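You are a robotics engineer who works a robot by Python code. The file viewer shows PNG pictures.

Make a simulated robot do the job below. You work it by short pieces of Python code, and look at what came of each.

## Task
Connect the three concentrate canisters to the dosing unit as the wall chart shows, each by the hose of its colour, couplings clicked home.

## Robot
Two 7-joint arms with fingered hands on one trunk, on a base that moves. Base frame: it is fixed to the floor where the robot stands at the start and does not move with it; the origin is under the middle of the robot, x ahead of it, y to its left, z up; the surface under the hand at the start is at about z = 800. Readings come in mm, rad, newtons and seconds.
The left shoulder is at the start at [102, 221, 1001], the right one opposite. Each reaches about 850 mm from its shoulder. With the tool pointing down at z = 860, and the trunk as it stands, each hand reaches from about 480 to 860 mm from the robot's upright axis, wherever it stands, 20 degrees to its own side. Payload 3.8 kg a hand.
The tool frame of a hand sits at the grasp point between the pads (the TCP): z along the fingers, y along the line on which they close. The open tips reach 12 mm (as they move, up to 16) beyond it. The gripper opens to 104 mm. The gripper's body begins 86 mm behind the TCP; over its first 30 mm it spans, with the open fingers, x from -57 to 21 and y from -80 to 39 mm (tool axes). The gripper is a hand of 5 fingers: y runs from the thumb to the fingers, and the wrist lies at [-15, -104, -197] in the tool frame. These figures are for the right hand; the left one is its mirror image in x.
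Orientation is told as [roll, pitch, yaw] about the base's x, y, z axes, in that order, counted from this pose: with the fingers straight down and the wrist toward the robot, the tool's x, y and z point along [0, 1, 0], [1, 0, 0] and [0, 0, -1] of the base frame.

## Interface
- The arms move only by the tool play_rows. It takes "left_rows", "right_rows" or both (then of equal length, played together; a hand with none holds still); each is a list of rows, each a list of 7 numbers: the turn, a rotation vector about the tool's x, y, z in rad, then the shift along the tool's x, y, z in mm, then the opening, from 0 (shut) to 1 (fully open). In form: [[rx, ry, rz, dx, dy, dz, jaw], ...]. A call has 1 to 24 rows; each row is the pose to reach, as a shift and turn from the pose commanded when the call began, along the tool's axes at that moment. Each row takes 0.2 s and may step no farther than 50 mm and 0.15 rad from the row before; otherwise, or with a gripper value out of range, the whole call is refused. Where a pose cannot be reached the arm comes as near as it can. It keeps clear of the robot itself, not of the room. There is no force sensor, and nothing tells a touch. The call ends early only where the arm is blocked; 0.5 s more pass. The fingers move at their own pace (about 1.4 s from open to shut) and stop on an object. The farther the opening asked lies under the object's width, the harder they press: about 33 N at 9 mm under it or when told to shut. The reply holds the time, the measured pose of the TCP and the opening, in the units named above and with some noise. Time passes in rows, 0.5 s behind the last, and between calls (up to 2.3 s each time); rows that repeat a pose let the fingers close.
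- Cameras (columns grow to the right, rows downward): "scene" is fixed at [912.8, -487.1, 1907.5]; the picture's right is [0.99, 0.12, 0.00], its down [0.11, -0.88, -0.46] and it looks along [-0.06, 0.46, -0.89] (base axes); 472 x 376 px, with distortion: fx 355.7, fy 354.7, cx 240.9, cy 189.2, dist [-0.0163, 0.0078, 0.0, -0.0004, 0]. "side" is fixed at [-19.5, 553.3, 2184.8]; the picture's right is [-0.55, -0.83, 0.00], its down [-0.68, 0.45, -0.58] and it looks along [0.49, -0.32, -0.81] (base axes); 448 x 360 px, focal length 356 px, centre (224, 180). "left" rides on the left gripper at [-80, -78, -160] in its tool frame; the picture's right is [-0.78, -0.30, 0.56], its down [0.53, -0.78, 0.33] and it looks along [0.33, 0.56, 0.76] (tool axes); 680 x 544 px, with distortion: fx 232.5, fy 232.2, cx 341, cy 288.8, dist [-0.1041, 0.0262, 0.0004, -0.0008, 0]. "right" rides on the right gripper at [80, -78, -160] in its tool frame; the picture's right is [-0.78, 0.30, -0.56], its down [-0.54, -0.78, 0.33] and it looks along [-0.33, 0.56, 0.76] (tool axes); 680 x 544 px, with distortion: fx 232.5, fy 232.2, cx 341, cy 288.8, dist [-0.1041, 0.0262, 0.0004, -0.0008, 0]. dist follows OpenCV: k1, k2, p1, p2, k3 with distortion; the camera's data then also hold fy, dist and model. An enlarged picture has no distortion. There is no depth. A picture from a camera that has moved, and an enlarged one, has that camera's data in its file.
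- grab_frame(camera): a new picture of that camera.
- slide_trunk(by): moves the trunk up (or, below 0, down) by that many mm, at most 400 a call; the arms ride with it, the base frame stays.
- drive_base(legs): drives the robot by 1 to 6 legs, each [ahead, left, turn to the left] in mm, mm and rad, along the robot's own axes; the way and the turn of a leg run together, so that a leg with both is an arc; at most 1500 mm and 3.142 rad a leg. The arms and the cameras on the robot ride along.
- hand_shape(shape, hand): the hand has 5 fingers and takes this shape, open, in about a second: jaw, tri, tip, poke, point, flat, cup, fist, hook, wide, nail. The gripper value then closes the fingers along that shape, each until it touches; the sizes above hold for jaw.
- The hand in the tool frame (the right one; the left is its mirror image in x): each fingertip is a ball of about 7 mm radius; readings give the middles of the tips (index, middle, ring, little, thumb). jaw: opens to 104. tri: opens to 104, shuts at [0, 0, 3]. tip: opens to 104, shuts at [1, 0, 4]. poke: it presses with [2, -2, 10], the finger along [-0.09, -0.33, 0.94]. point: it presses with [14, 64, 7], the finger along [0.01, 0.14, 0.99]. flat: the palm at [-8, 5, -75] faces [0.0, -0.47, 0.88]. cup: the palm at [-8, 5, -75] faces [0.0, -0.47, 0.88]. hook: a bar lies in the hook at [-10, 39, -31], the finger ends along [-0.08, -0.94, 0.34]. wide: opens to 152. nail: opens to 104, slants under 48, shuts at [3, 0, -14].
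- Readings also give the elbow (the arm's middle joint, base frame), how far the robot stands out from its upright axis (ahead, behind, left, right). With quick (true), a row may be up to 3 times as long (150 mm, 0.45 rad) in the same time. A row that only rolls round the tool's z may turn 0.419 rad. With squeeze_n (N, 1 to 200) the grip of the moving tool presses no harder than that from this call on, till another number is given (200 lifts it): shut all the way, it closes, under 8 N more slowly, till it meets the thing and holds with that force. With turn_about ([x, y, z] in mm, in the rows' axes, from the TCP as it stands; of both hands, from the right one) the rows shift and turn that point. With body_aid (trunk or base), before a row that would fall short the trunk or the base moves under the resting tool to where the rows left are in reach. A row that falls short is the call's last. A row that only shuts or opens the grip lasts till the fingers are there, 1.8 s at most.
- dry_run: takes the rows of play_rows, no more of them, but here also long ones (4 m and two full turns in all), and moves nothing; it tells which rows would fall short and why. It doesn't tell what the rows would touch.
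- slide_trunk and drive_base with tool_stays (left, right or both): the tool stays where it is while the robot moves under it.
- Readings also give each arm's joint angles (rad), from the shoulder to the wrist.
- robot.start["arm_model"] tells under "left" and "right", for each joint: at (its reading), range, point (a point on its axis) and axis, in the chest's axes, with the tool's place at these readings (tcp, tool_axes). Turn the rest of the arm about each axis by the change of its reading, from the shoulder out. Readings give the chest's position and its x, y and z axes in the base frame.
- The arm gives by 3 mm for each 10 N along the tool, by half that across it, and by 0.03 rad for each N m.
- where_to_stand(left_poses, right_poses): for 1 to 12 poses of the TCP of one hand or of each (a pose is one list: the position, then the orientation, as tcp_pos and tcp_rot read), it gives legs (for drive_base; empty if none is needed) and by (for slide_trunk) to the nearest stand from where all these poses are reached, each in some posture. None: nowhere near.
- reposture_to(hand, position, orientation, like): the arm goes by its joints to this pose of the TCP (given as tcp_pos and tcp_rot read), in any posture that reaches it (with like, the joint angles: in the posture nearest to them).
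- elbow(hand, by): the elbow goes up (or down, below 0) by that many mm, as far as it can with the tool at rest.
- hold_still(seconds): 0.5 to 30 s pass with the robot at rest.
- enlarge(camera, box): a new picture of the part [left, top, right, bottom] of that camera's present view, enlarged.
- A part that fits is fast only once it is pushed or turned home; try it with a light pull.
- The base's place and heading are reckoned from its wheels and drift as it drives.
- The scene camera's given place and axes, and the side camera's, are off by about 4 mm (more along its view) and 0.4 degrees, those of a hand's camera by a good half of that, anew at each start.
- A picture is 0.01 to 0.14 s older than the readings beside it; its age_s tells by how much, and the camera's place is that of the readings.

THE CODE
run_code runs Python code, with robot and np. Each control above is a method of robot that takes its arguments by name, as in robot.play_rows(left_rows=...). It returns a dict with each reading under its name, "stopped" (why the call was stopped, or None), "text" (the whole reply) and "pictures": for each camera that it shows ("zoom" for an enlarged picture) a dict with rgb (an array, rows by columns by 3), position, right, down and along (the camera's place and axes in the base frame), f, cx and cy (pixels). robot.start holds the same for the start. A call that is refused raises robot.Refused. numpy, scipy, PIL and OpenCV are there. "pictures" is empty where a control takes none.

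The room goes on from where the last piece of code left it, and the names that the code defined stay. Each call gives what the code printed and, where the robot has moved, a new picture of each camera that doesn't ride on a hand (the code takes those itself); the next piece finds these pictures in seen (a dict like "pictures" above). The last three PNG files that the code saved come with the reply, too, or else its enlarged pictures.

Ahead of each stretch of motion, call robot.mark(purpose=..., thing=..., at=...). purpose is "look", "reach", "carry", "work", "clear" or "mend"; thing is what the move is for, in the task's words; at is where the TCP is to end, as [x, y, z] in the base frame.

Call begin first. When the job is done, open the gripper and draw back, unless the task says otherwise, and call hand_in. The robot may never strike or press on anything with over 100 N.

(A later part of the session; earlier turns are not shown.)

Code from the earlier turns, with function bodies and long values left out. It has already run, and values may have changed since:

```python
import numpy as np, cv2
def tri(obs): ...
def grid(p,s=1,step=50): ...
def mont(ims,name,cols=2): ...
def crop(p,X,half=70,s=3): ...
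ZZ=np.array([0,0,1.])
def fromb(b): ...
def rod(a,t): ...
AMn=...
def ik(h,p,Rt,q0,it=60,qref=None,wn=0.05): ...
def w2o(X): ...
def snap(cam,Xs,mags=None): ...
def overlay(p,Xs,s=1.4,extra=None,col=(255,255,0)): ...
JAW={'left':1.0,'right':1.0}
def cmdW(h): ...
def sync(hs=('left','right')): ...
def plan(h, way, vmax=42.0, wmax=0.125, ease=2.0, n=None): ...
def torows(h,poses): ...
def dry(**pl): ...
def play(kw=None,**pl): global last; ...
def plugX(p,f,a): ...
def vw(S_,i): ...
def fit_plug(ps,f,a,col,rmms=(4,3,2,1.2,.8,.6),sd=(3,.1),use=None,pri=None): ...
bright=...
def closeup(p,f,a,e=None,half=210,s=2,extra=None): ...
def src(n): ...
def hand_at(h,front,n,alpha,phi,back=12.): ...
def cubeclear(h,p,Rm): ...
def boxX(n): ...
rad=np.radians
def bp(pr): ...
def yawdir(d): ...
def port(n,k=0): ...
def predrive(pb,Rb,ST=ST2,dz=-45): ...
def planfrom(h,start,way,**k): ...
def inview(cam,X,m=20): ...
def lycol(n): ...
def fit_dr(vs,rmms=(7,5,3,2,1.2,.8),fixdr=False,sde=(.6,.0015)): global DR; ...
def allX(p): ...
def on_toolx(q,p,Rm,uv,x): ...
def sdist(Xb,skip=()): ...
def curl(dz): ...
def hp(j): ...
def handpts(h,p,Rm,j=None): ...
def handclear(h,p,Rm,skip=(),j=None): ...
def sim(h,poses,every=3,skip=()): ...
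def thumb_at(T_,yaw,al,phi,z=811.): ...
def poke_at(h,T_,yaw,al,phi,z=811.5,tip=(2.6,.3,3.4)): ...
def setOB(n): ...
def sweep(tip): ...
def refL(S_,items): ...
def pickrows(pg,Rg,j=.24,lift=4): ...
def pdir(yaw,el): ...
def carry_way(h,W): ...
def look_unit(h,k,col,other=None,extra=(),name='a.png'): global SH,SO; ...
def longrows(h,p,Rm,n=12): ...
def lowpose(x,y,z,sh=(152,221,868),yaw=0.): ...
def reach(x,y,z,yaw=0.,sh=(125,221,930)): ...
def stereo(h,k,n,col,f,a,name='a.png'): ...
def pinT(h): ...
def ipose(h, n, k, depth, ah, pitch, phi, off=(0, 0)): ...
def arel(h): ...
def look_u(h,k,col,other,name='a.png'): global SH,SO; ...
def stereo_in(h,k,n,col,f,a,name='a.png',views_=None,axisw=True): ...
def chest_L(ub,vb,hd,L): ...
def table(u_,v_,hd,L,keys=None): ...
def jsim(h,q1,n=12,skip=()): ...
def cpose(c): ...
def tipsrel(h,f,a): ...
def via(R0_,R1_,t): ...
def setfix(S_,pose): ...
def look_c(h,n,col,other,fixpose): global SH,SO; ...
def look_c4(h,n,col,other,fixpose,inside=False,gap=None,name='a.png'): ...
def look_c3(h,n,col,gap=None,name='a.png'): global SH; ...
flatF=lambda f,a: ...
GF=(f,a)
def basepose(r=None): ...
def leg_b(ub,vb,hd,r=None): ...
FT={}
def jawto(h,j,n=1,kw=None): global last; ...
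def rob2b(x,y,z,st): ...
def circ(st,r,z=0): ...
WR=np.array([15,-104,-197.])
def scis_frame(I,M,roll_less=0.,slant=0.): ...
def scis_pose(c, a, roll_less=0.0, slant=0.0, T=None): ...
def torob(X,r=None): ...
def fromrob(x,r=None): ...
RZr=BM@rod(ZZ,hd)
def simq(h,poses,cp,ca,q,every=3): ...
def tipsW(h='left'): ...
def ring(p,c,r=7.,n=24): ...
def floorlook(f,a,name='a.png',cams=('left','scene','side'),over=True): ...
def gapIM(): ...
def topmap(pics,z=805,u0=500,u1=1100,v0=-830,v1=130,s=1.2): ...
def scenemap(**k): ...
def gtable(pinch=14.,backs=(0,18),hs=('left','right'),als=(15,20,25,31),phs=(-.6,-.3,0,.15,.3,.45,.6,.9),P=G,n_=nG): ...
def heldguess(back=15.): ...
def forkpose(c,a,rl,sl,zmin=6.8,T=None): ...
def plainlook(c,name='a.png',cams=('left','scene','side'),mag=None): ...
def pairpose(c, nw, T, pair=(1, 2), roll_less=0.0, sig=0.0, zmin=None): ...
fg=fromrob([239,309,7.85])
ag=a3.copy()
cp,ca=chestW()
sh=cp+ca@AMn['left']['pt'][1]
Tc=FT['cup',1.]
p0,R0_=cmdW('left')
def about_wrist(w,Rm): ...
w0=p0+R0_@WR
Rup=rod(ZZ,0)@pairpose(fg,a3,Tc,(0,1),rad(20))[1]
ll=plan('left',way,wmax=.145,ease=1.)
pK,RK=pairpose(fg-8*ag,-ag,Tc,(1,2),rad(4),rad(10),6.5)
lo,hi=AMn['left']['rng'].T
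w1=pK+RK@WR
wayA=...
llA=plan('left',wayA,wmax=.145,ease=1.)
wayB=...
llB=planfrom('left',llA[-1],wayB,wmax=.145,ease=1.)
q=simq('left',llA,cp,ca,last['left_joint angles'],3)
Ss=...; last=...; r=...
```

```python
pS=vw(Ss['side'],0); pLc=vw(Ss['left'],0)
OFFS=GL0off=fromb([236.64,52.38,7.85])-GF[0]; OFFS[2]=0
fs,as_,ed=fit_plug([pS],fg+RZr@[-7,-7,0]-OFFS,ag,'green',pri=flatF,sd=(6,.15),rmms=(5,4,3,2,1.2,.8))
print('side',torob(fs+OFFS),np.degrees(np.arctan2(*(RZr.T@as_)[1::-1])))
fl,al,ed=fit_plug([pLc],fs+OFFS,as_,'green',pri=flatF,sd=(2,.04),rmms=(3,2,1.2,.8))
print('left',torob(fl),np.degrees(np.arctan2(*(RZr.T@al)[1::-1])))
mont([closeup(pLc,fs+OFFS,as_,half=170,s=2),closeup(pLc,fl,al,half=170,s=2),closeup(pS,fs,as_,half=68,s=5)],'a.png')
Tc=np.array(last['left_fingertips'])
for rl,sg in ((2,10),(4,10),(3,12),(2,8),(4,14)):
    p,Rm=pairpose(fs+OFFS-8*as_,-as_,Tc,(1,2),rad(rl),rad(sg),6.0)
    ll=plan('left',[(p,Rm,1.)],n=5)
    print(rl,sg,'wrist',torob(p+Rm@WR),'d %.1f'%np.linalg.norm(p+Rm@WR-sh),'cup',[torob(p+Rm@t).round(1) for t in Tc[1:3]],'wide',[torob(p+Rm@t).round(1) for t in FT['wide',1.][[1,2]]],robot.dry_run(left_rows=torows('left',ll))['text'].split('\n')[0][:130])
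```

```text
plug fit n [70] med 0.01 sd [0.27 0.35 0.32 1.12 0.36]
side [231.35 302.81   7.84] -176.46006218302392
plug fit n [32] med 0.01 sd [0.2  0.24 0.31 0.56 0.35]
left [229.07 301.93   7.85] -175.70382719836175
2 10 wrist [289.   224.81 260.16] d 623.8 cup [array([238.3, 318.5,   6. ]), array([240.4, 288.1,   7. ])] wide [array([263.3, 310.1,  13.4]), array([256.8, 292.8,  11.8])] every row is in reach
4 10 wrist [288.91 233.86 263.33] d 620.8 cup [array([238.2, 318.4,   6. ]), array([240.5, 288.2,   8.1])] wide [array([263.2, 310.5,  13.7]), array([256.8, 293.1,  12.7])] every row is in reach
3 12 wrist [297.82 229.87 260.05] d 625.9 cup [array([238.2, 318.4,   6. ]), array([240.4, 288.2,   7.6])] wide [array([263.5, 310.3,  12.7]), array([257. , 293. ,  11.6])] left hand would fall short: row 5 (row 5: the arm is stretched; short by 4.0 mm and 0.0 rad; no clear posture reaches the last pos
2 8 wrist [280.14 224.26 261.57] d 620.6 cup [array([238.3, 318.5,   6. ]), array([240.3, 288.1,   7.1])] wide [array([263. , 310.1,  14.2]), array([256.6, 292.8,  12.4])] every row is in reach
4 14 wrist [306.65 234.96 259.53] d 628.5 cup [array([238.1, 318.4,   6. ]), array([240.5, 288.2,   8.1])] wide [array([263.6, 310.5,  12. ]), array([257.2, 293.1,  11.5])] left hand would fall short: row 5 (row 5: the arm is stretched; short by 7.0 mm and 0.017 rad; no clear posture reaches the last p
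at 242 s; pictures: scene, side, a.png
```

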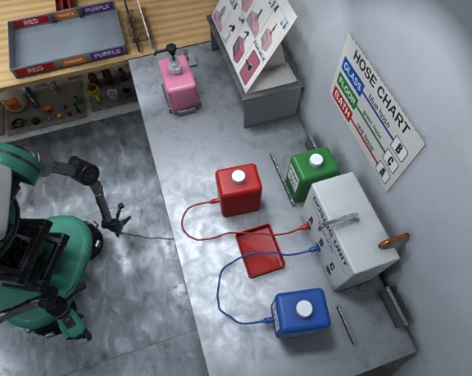

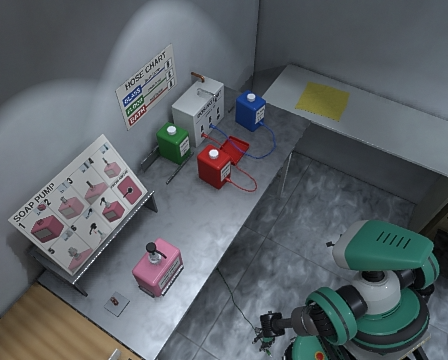

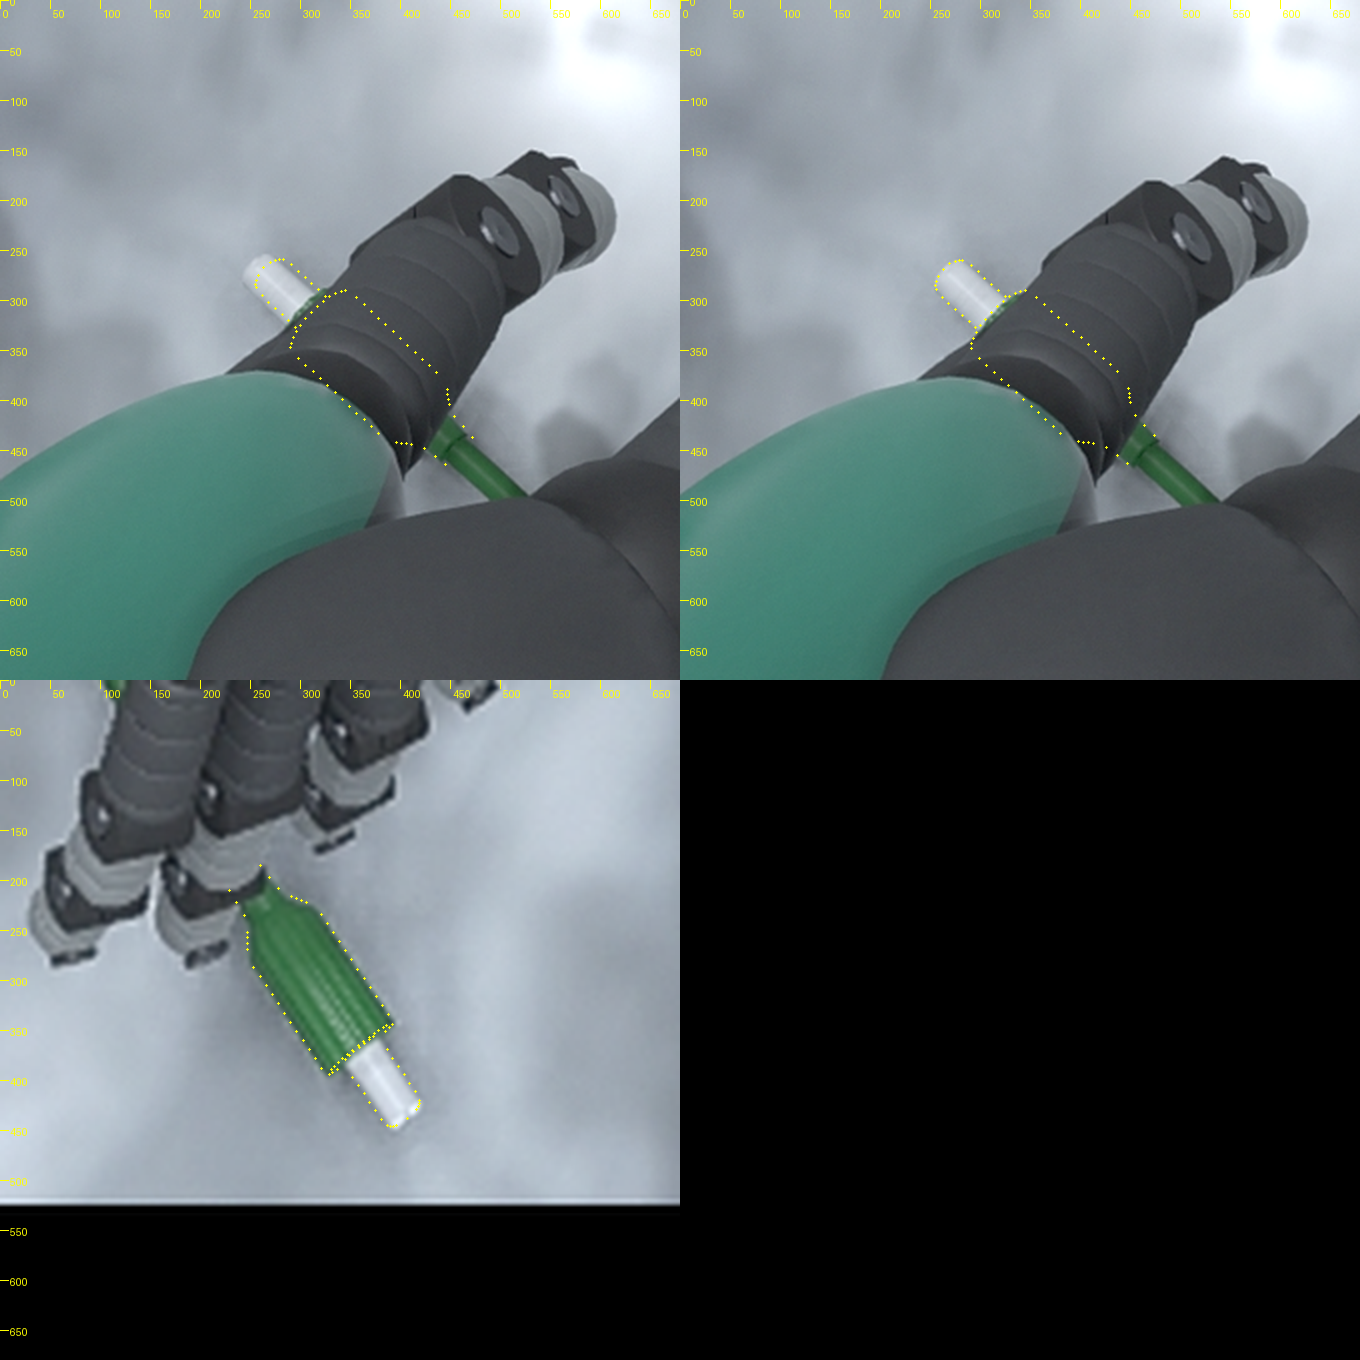

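```python
GL=(fl,al)
p,Rm=pairpose(fl-7.5*al,rod(ZZ,rad(4))@-al,Tc,(1,2),rad(3),rad(10),5.8); fd=Rm@(((Tc[1]+Tc[2])/2-WR)/270)
print('wrist',torob(p+Rm@WR),'d %.1f'%np.linalg.norm(p+Rm@WR-sh),'cup',[torob(p+Rm@t).round(1) for t in Tc[1:3]],'wide',[torob(p+Rm@t).round(1) for t in FT['wide',1.][[1,2]]])
ll=plan('left',[(p-24*fd,Rm,1.),(p,Rm,1.)],vmax=12,wmax=.05)
r=dry(left=ll)
def floorlook(f,a,name='a.png',cams=('left','scene','side'),pair=(1,2)):
    Tw=tipsW(); c=(Tw[pair[0]]+Tw[pair[1]])/4+(f-12*a)/2; Ss={}; ims=[]
    for cam in cams:
        hand=cam in('left','right')
        Ss[cam]=snap(cam,[c],[3.5] if cam=='left' else [6]); p=vw(Ss[cam],0); o=0 if hand else -OFFS
        q=crop(bright(p,1.5),c+o,*((170,2) if hand else (68,5)))
        X=np.vstack([plugX(q,f+o,a),ring(q,Tw[pair[0]]+o),ring(q,Tw[pair[1]]+o)])
        ims.append(overlay(q,X,1))
    mont(ims,name); return Ss
def gapMR(): 
    T=np.array(last['left_fingertips']); return np.linalg.norm(T[2]-T[1])-14
if 'every row' in r['text']:
    play(left=ll); print(last['left_fingertips'],'gap',gapMR()); print([torob(t) for t in tipsW()],'sleeve',torob(fl-7.5*al))
    Ss=floorlook(*GL)
```

```text
wrist [292.13 232.88 261.59] d 623.1 cup [array([234.2, 317.5,   5.8]), array([238.9, 287.5,   7.4])] wide [array([259.8, 311.5,  13.3]), array([254.8, 293.7,  12. ])]
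dry: [8] every row is in reach
left fingertips at the last pose, as now bent (base frame): [[156.0, 179.0, 24.0], [146.0, 157.0, 6.0], [147.0, 127.0, 6.0], [151.0, 93.0, 22.0], [201.0, 193.0, 71.0]]
left t 244.1 bench [276.29  16.04  53.47] err [0.56 1.6  0.31] rot err mrad [4.63 2.3  1.12] w 58.0 q [0.803, 0.131, -1.908, 0.232, 0.77, -0.4, -2.152] elbow [144.81   7.09 583.47]
chest [13.0, -151.9, 890.0] [0.8566, -0.0566, -0.5128] ["left joints allow a turn about the tool's z of: [0.0, -0.524]"]
[[-19.3, 99.3, -28.2], [9.2, 110.0, -23.7], [38.1, 99.9, -26.2], [64.2, 76.3, -37.3], [-53.5, 40.0, -34.2]] gap 16.715956765173374
[array([240.91, 343.28,  24.49]), array([231.77, 319.47,   7.27]), array([234.6 , 288.88,   7.16]), array([243.09, 256.25,  22.15]), array([287.87, 359.69,  71.9 ])] sleeve [236.55 302.49   7.84]
at 244 s; pictures: scene, side, a.png
```

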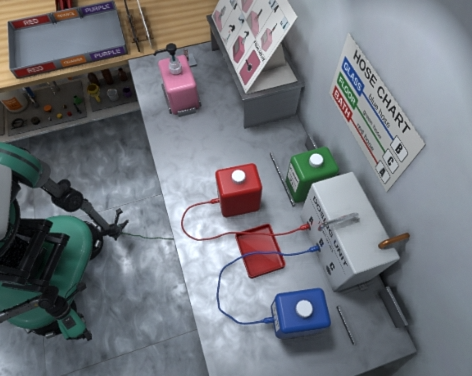

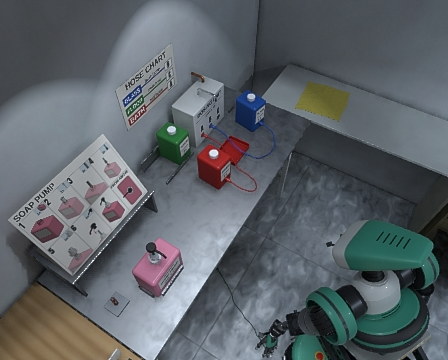

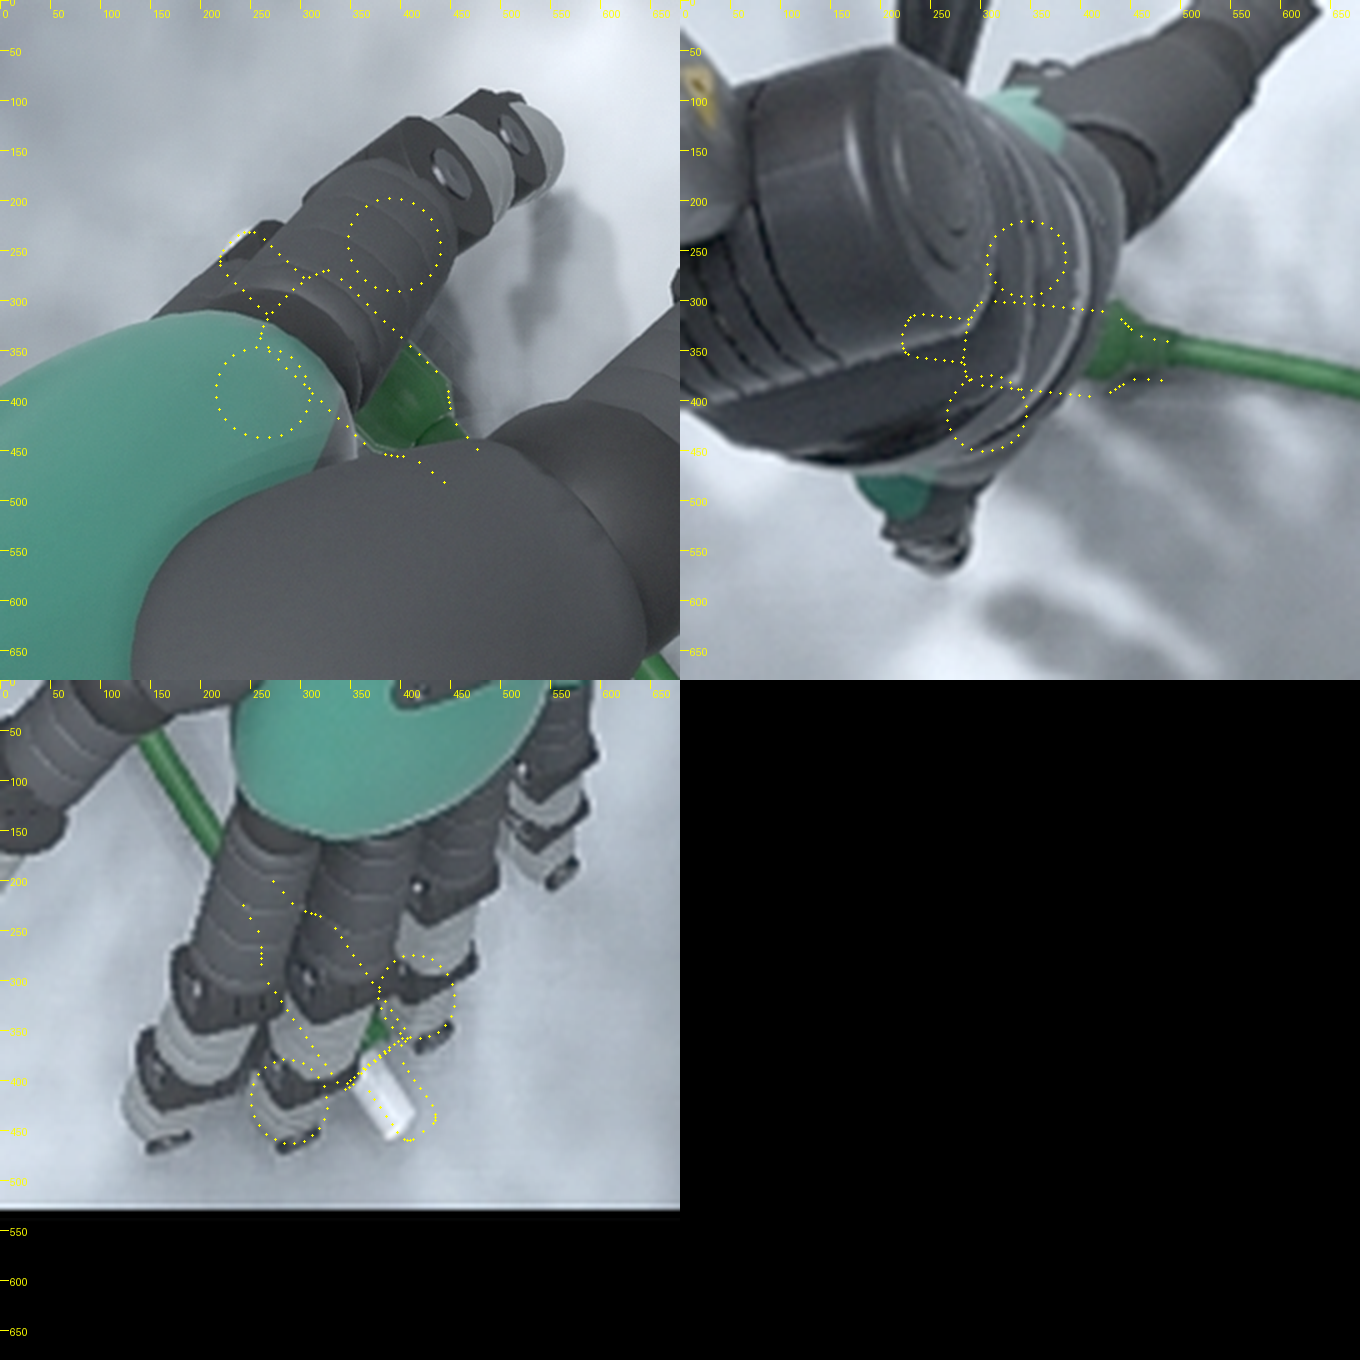

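```python
last=robot.hand_shape(shape='wide',hand='left'); JAW['left']=1.; sync()
print(last['time_s'],last['stopped'],last['left_gripper_width'],last['left_fingertips'],'gap',gapMR()); print([torob(t) for t in tipsW()])
Tw=tipsW(); m=(Tw[1]+Tw[2])/2; fg=m+12*al; fg[2]=7.85
Ss=floorlook(fg,al)
```

```text
245.0 None 151.7 [[-6.0, 82.4, -15.2], [8.5, 82.7, -12.6], [33.0, 86.8, -17.5], [49.3, 76.8, -36.8], [-3.6, -80.2, -9.1]] gap 11.319360181489579
[array([260.42, 328.02,  20.47]), array([259.99, 314.63,  14.34]), array([250.79, 291.6 ,   9.22]), array([244.9 , 270.66,  25.51]), array([391.37, 284.26, 106.6 ])]
at 246 s; pictures: scene, side, a.png
```

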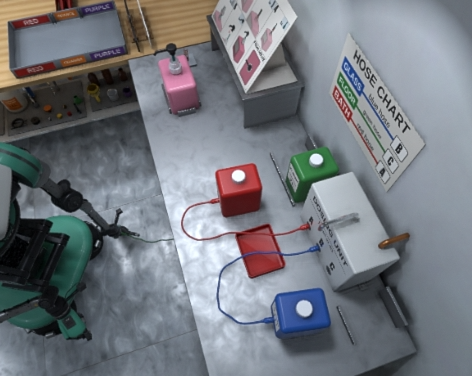

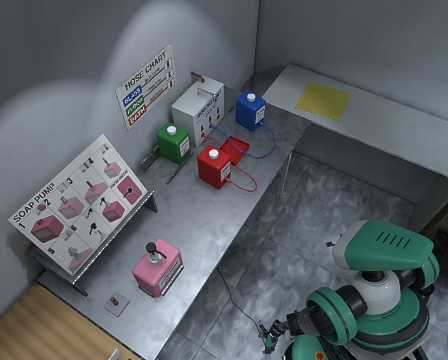

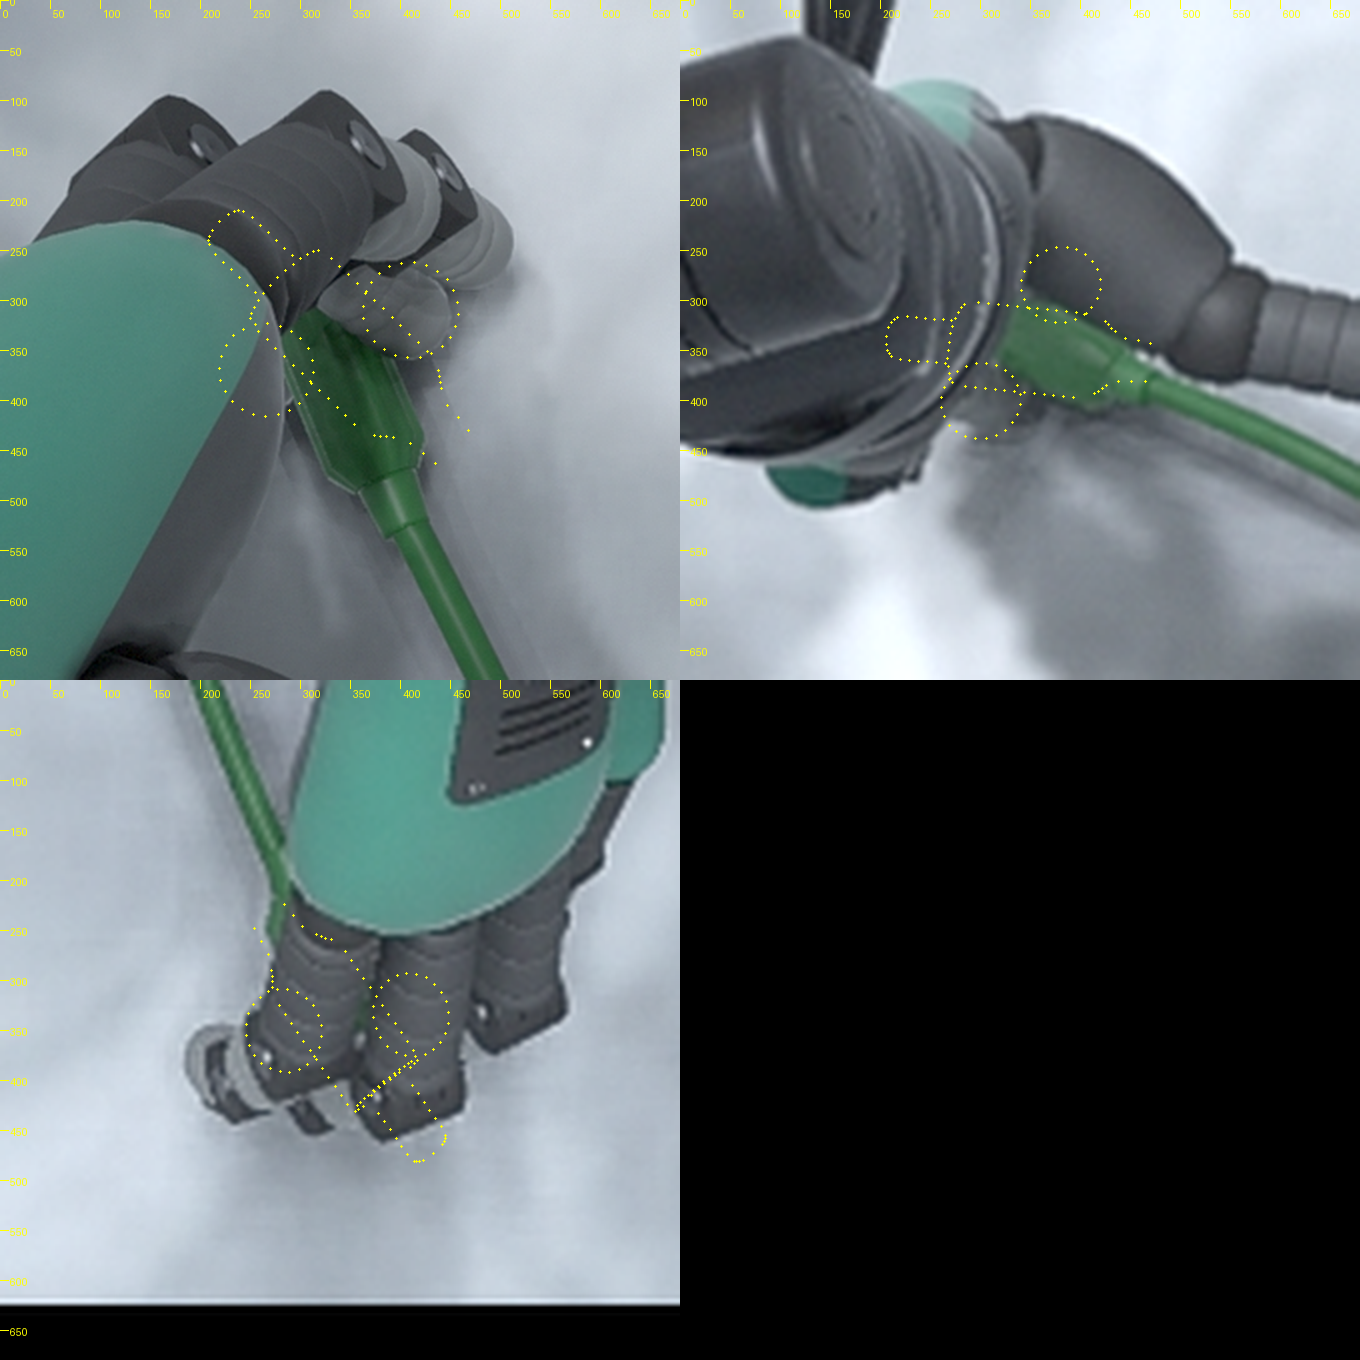

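```python
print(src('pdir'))
pL_=vw(Ss['left'],0); pS_=vw(Ss['scene'],0); pD_=vw(Ss['side'],0)
pS2=dict(pS_); pS2['position']=pS_['position']+OFFS+fromb([0,0,0]); pD2=dict(pD_); pD2['position']=pD_['position']+OFFS
qL=crop(pL_,c:=((Tw[1]+Tw[2])/4+(fg-12*al)/2),170,2); qS=crop(pS_,c-OFFS,68,5); qS['position']=qS['position']+OFFS
# boot end and hose, picked by eye
B1,e1=tri([(qL,406,528),(qS,1153-680,388)]); B2,e2=tri([(qL,388,480),(qS,1118-680,372)])
print(torob(B1),e1,torob(B2),e2)
a0=RZr@np.array([-.93,.3,-.2]); a0/=np.linalg.norm(a0)
ff,aa,ed=fit_plug([pL_,pS2],B2+28*a0,a0,'green',sd=(4,.25),rmms=(3,2,1.2,.8,.6))
print('front',torob(ff),'axis',RZr.T@aa)
for t in Tw[:4]:
    s=(ff-t)@aa; print('s %.1f'%s,'radial',RZr.T@(t-(ff-s*aa)),'%.1f'%np.linalg.norm(t-(ff-s*aa)))
mont([closeup(pL_,ff,aa,half=170,s=2),closeup(pS2,ff,aa,half=68,s=5),closeup(pD2,ff,aa,half=68,s=5),grid(bright(vw(Ss['left'],-1),1.5))],'a.png')
```

```text
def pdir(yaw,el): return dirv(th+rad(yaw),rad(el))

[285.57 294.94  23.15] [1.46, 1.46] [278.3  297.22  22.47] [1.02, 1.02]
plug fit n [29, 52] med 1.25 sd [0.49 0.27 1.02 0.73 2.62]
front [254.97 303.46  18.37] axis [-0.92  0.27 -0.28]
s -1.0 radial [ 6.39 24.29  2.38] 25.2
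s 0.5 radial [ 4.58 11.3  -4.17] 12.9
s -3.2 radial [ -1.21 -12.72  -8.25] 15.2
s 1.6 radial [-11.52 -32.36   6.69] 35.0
at 246 s; pictures: a.png
```

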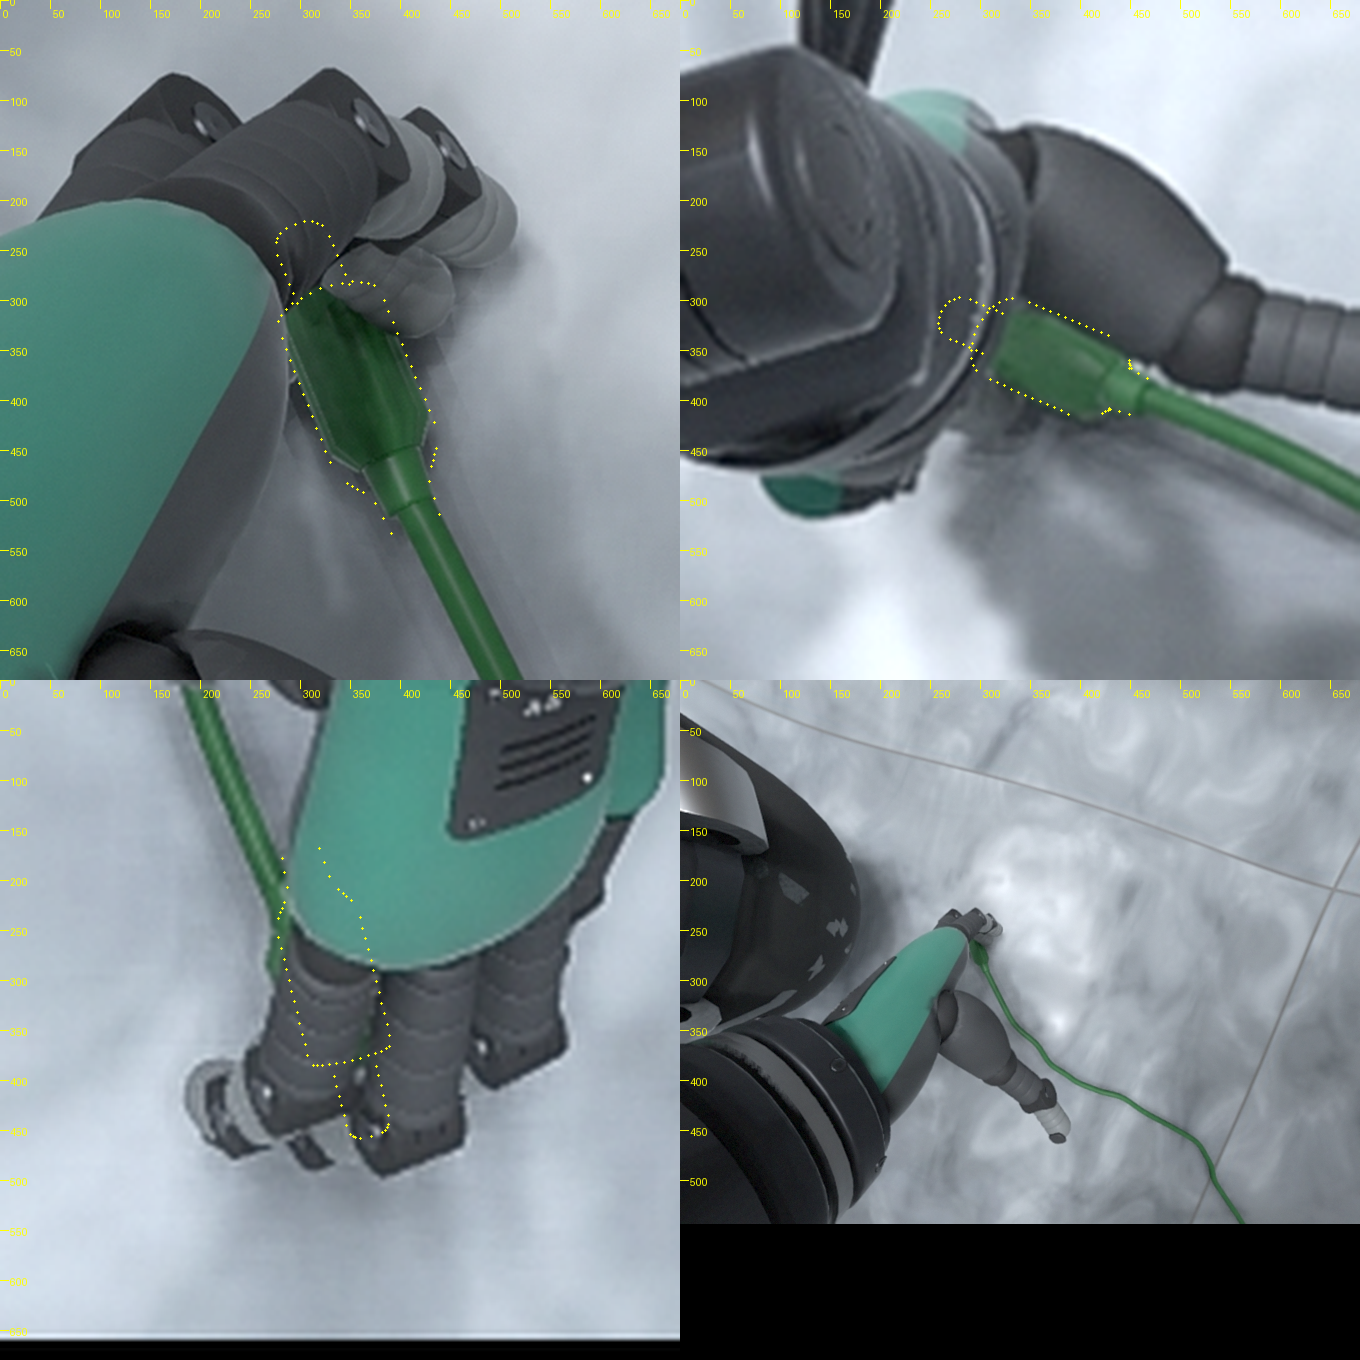

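```python
FT['wide_loaded']=np.array(last['left_fingertips'])
last=robot.hand_shape(shape='cup',hand='left'); JAW['left']=1.
last=robot.hand_shape(shape='jaw',hand='right'); JAW['right']=1.; sync()
print(last['time_s'],last['left_fingertips'],'gap',gapMR()); print([torob(t) for t in tipsW()])
Ss=floorlook(*GL)
```

```text
249.2 [[-19.9, 99.1, -29.7], [8.9, 109.5, -23.6], [38.4, 101.4, -27.8], [64.5, 77.1, -39.2], [-54.1, 40.1, -34.3]] gap 16.878795313289018
[array([240.26, 343.61,  25.75]), array([232.32, 319.68,   7.33]), array([232.48, 288.8 ,   7.22]), array([241.31, 255.93,  22.8 ]), array([287.77, 360.25,  71.98])]
at 249 s; pictures: scene, side, a.png
```

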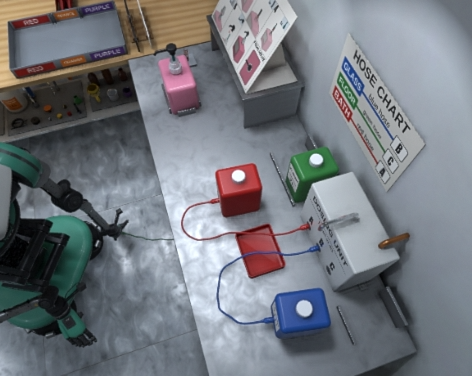

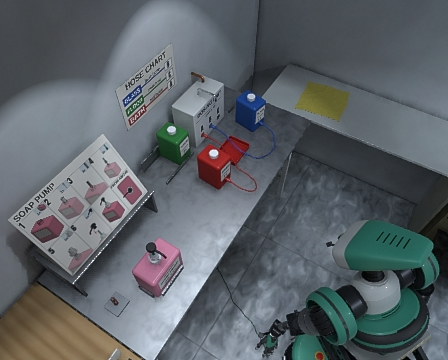

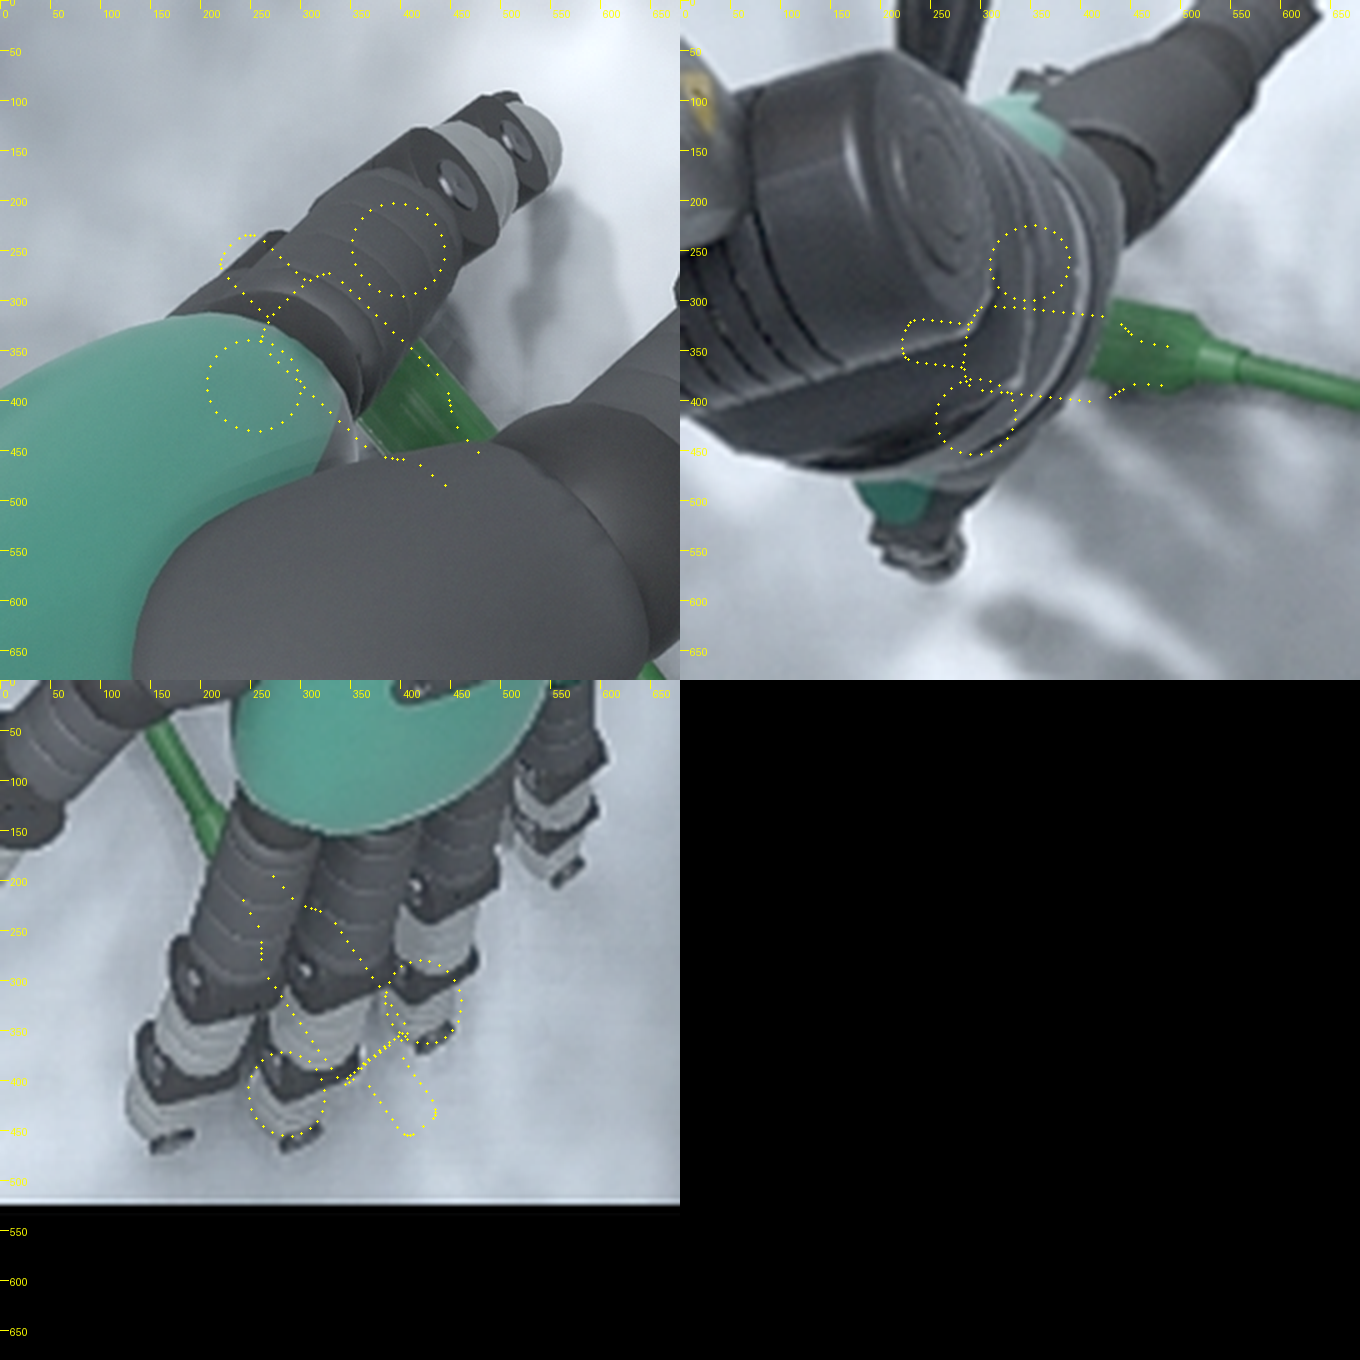

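```python
pL_=vw(Ss['left'],0); pS_=vw(Ss['scene'],0)
f5,a5,ed=fit_plug([pL_,pS_],fromrob([243,304.5,7.85]),al,'green',pri=flatF,sd=(3,.06),rmms=(3,2,1.2,.8,.6))
print(torob(f5),np.degrees(np.arctan2(*(RZr.T@a5)[1::-1])))
mont([closeup(pL_,f5,a5,half=170,s=2),closeup(pS_,f5,a5,half=68,s=5)],'a.png')
Tc=np.array(last['left_fingertips'])
for rl,sg in ((3,7),(3,5),(2,5),(4,6),(2,3)):
    p,Rm=pairpose(f5-14*a5,rod(ZZ,rad(6))@-a5,Tc,(1,2),rad(rl),rad(sg),6.2)
    print(rl,sg,'wrist',torob(p+Rm@WR),'d %.1f'%np.linalg.norm(p+Rm@WR-sh),'cup',[torob(p+Rm@t).round(1) for t in Tc[1:3]],'wide',[torob(p+Rm@t).round(1) for t in FT['wide_loaded'][[1,2]]])
def frame_zy(z,y):
    z=np.array(z,float); z/=np.linalg.norm(z); y=np.array(y,float); y-=z*(y@z); y/=np.linalg.norm(y); return np.stack([np.cross(y,z),y,z],1)
RH=RZr@frame_zy([-.1,.85,-.5],[.9,.25,.35]); H0=fromrob([425,120,265]); pRdy=H0-95*RH[:,2]
rr=plan('right',[(pRdy,RH,.7)])
simq('right',rr,cp,ca,last['right_joint angles'],3); print(RZr.T@RH, 'cam',torob(pRdy+RH@[80,-78,-160]))
simq('right',[(H0,RH,.7)],cp,ca,[.3,.2,-.5,1.2,0,-1,1.],1)
r=dry(right=rr)
```

```text
plug fit n [16, 38] med 0.09 sd [0.54 0.18 0.3  0.87 0.36]
[243.9  304.85   7.94] -179.15169021993574
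3 7 wrist [296.68 253.11 269.84] d 616.8 cup [array([256. , 320.4,   6.2]), array([259.8, 289.8,   7.8])] wide [array([283.1, 319.1,  16.2]), array([277.4, 294.9,  11.3])]
3 5 wrist [287.55 252.02 270.81] d 613.7 cup [array([256. , 320.4,   6.2]), array([259.8, 289.8,   7.8])] wide [array([282.8, 319.1,  17.1]), array([277.3, 294.9,  12. ])]
2 5 wrist [288.   247.43 269.53] d 614.9 cup [array([256. , 320.4,   6.2]), array([259.8, 289.7,   7.3])] wide [array([282.9, 318.9,  17. ]), array([277.3, 294.8,  11.5])]
4 6 wrist [291.68 257.18 271.57] d 614.2 cup [array([255.9, 320.3,   6.2]), array([259.8, 289.8,   8.3])] wide [array([282.9, 319.3,  16.7]), array([277.3, 295. ,  12.1])]
2 3 wrist [278.88 246.33 270.17] d 612.3 cup [array([256. , 320.4,   6.2]), array([259.8, 289.7,   7.3])] wide [array([282.5, 318.8,  17.9]), array([277.1, 294.8,  12.1])]
right 0 [ 438. -215.  449.] e0.0 [ 0.1   0.38 -0.36  2.33 -0.44 -1.55  1.24] lim0.18 elb [  64. -318.  609.] wr [ 350. -158.  647.]
right 3 [ 438. -160.  420.] e0.0 [-0.01  0.48 -0.37  2.29 -0.3  -1.13  1.28] lim0.22 elb [  42. -344.  630.] wr [ 320. -168.  610.]
right 6 [ 437. -100.  388.] e0.0 [ 0.    0.58 -0.44  2.13 -0.17 -0.64  1.27] lim0.38 elb [  51. -368.  640.] wr [ 308. -182.  552.]
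right 9 [436. -41. 356.] e0.0 [ 0.21  0.65 -0.66  1.84 -0.01 -0.16  1.22] lim0.68 elb [ 101. -381.  631.] wr [ 319. -187.  478.]
right 12 [435.  19. 324.] e0.0 [ 0.58  0.58 -1.03  1.39  0.03  0.36  1.26] lim0.98 elb [ 182. -357.  612.] wr [ 352. -176.  395.]
right 14 [435.  39. 313.] e0.0 [ 0.67  0.48 -1.12  1.19 -0.    0.55  1.3 ] lim0.89 elb [ 206. -331.  603.] wr [ 367. -168.  367.]
[[-0.43  0.9  -0.1 ]
 [ 0.42  0.3   0.86]
 [ 0.8   0.32 -0.5 ]] cam [346.44 -88.18 432.33]
right 0 [425. 120. 265.] e0.0 [ 0.9   0.16 -1.59  0.72  0.62  0.72  0.96] lim0.56 elb [ 259. -236.  595.] wr [358. -86. 319.]
dry: [15] every row is in reach
right fingertips at the last pose, as now bent (base frame): [[379.0, -118.0, 336.0], [385.0, -125.0, 321.0], [390.0, -135.0, 309.0], [393.0, -159.0, 305.0], [274.0, -149.0, 295.0]]
at 249 s; pictures: scene, side, a.png
```

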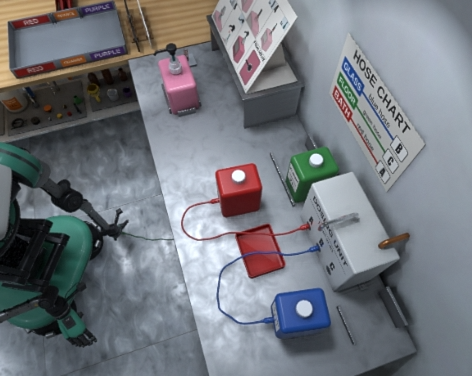

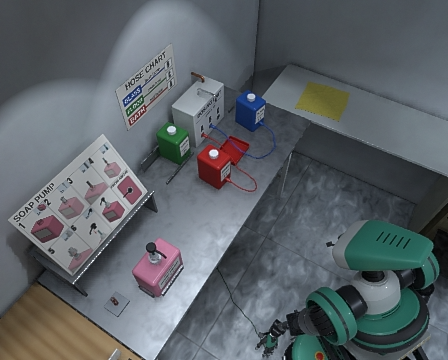

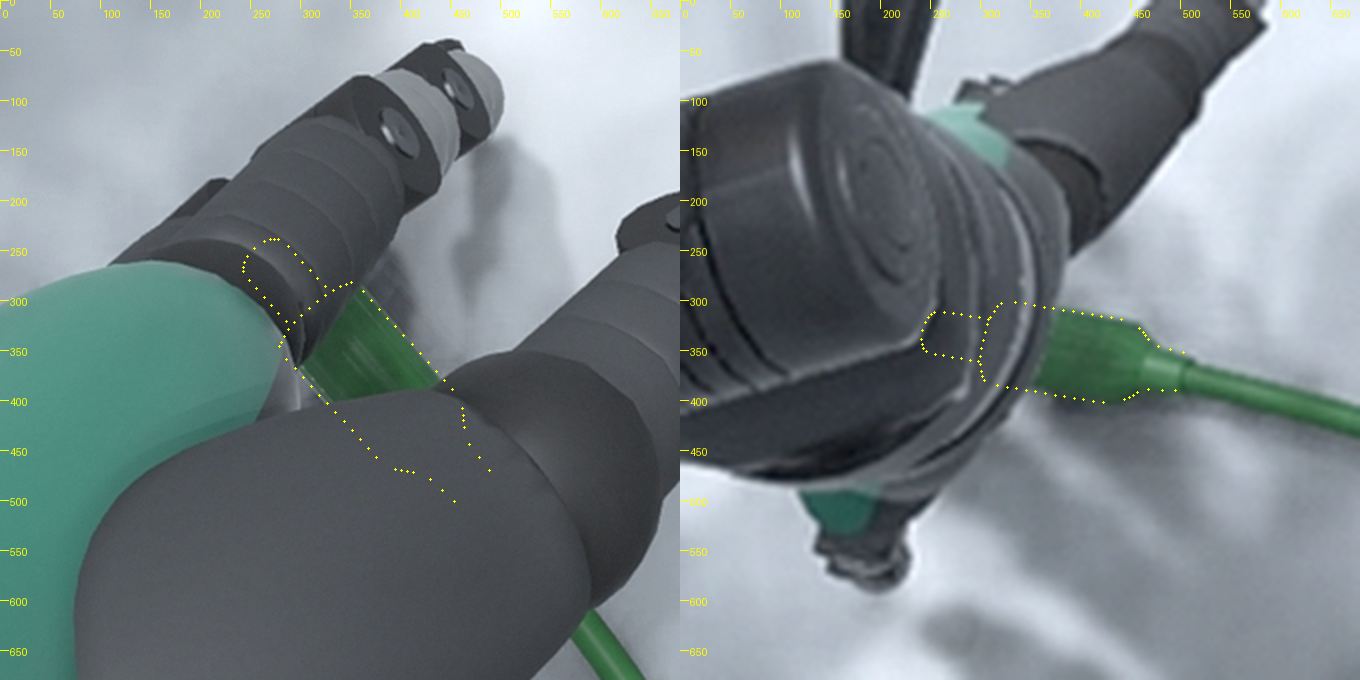

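```python
GL=(f5,a5); pc,Rc_=cmdW('left'); mC=(Tc[1]+Tc[2])/2
Rn=rod(np.cross(ZZ,-a5),rad(-4))@rod(ZZ,rad(1))@Rc_; pn=f5-14*a5-Rn@mC; pn[2]+=6.4-min((pn+Rn@t)[2] for t in Tc[1:3])
print('wrist',torob(pn+Rn@WR),'d %.1f'%np.linalg.norm(pn+Rn@WR-sh),'cup',[torob(pn+Rn@t).round(1) for t in Tc[1:3]],'wide',[torob(pn+Rn@t).round(1) for t in FT['wide_loaded'][[1,2]]])
fd=Rn@((mC-WR)/270); up=-fd+(-a5)*(fd@-a5); up/=np.linalg.norm(up)
rr=plan('right',[(pRdy,RH,.7)],ease=1.5)
ll=plan('left',[(pc+12*up,Rc_,1.),(pn+13*up,Rn,1.),(pn,Rn,1.)],n=len(rr)-2,vmax=10,wmax=.04); ll+=ll[-1:]*2
r=dry(left=ll,right=rr)
if 'every row' in r['text']:
    robot.mark(purpose='mend',thing='green hose coupling on the floor (grip the middle of its sleeve)',at=[float(x) for x in w2o(pn)])
    play(left=ll,right=rr); print(last['left_fingertips'],'gap',gapMR()); print([torob(t) for t in tipsW()],'sleeve',torob(f5-14*a5))
    Ss=floorlook(*GL,cams=('left','scene','side','right'))
```

```text
wrist [301.37 235.24 264.37] d 622.6 cup [array([257.5, 320.5,   6.5]), array([258.2, 289.6,   6.4])] wide [array([284.8, 315.9,  15.1]), array([276.4, 292.8,   9.4])]
dry: [15, 15] every row is in reach
left fingertips at the last pose, as now bent (base frame): [[178.0, 179.0, 24.0], [169.0, 156.0, 5.0], [169.0, 125.0, 6.0], [176.0, 92.0, 22.0], [222.0, 194.0, 74.0]]
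right fingertips at the last pose, as now bent (base frame): [[379.0, -118.0, 336.0], [385.0, -125.0, 321.0], [390.0, -135.0, 309.0], [393.0, -159.0, 305.0], [274.0, -149.0, 295.0]]
left t 252.9 bench [297.14   6.82  58.67] err [ 0.27 -0.94 -0.81] rot err mrad [-0.54  3.66 -2.3 ] w 59.9 q [0.815, 0.115, -1.958, 0.199, 0.724, -0.361, -2.033] elbow [144.6    3.99 585.37]
right t 252.9 bench [ 241.52 -265.35  314.07] err [ 2.34 -0.69  1.15] rot err mrad [-3.73  2.23 -1.32] w 69.2 q [0.689, 0.492, -1.14, 1.196, 0.028, 0.538, 1.285] elbow [-136.31 -484.05  605.97]
chest [12.9, -152.0, 890.3] [0.8569, -0.0566, -0.5124] ["left joints allow a turn about the tool's z of: [0.0, 0.0]", "right joints allow a turn about the tool's z of: [3.665, -0.873]"]
[[-19.9, 99.1, -29.7], [8.9, 109.5, -23.6], [38.4, 101.4, -27.8], [64.4, 75.5, -38.6], [-54.1, 40.1, -34.3]] gap 16.878795313289018
[array([264.43, 343.97,  24.79]), array([258.11, 319.9 ,   5.94]), array([258.74, 289.03,   5.91]), array([268.61, 256.1 ,  22.7 ]), array([308.49, 361.39,  74.06])] sleeve [257.89 305.06   7.95]
at 253 s; pictures: scene, side, a.png
```

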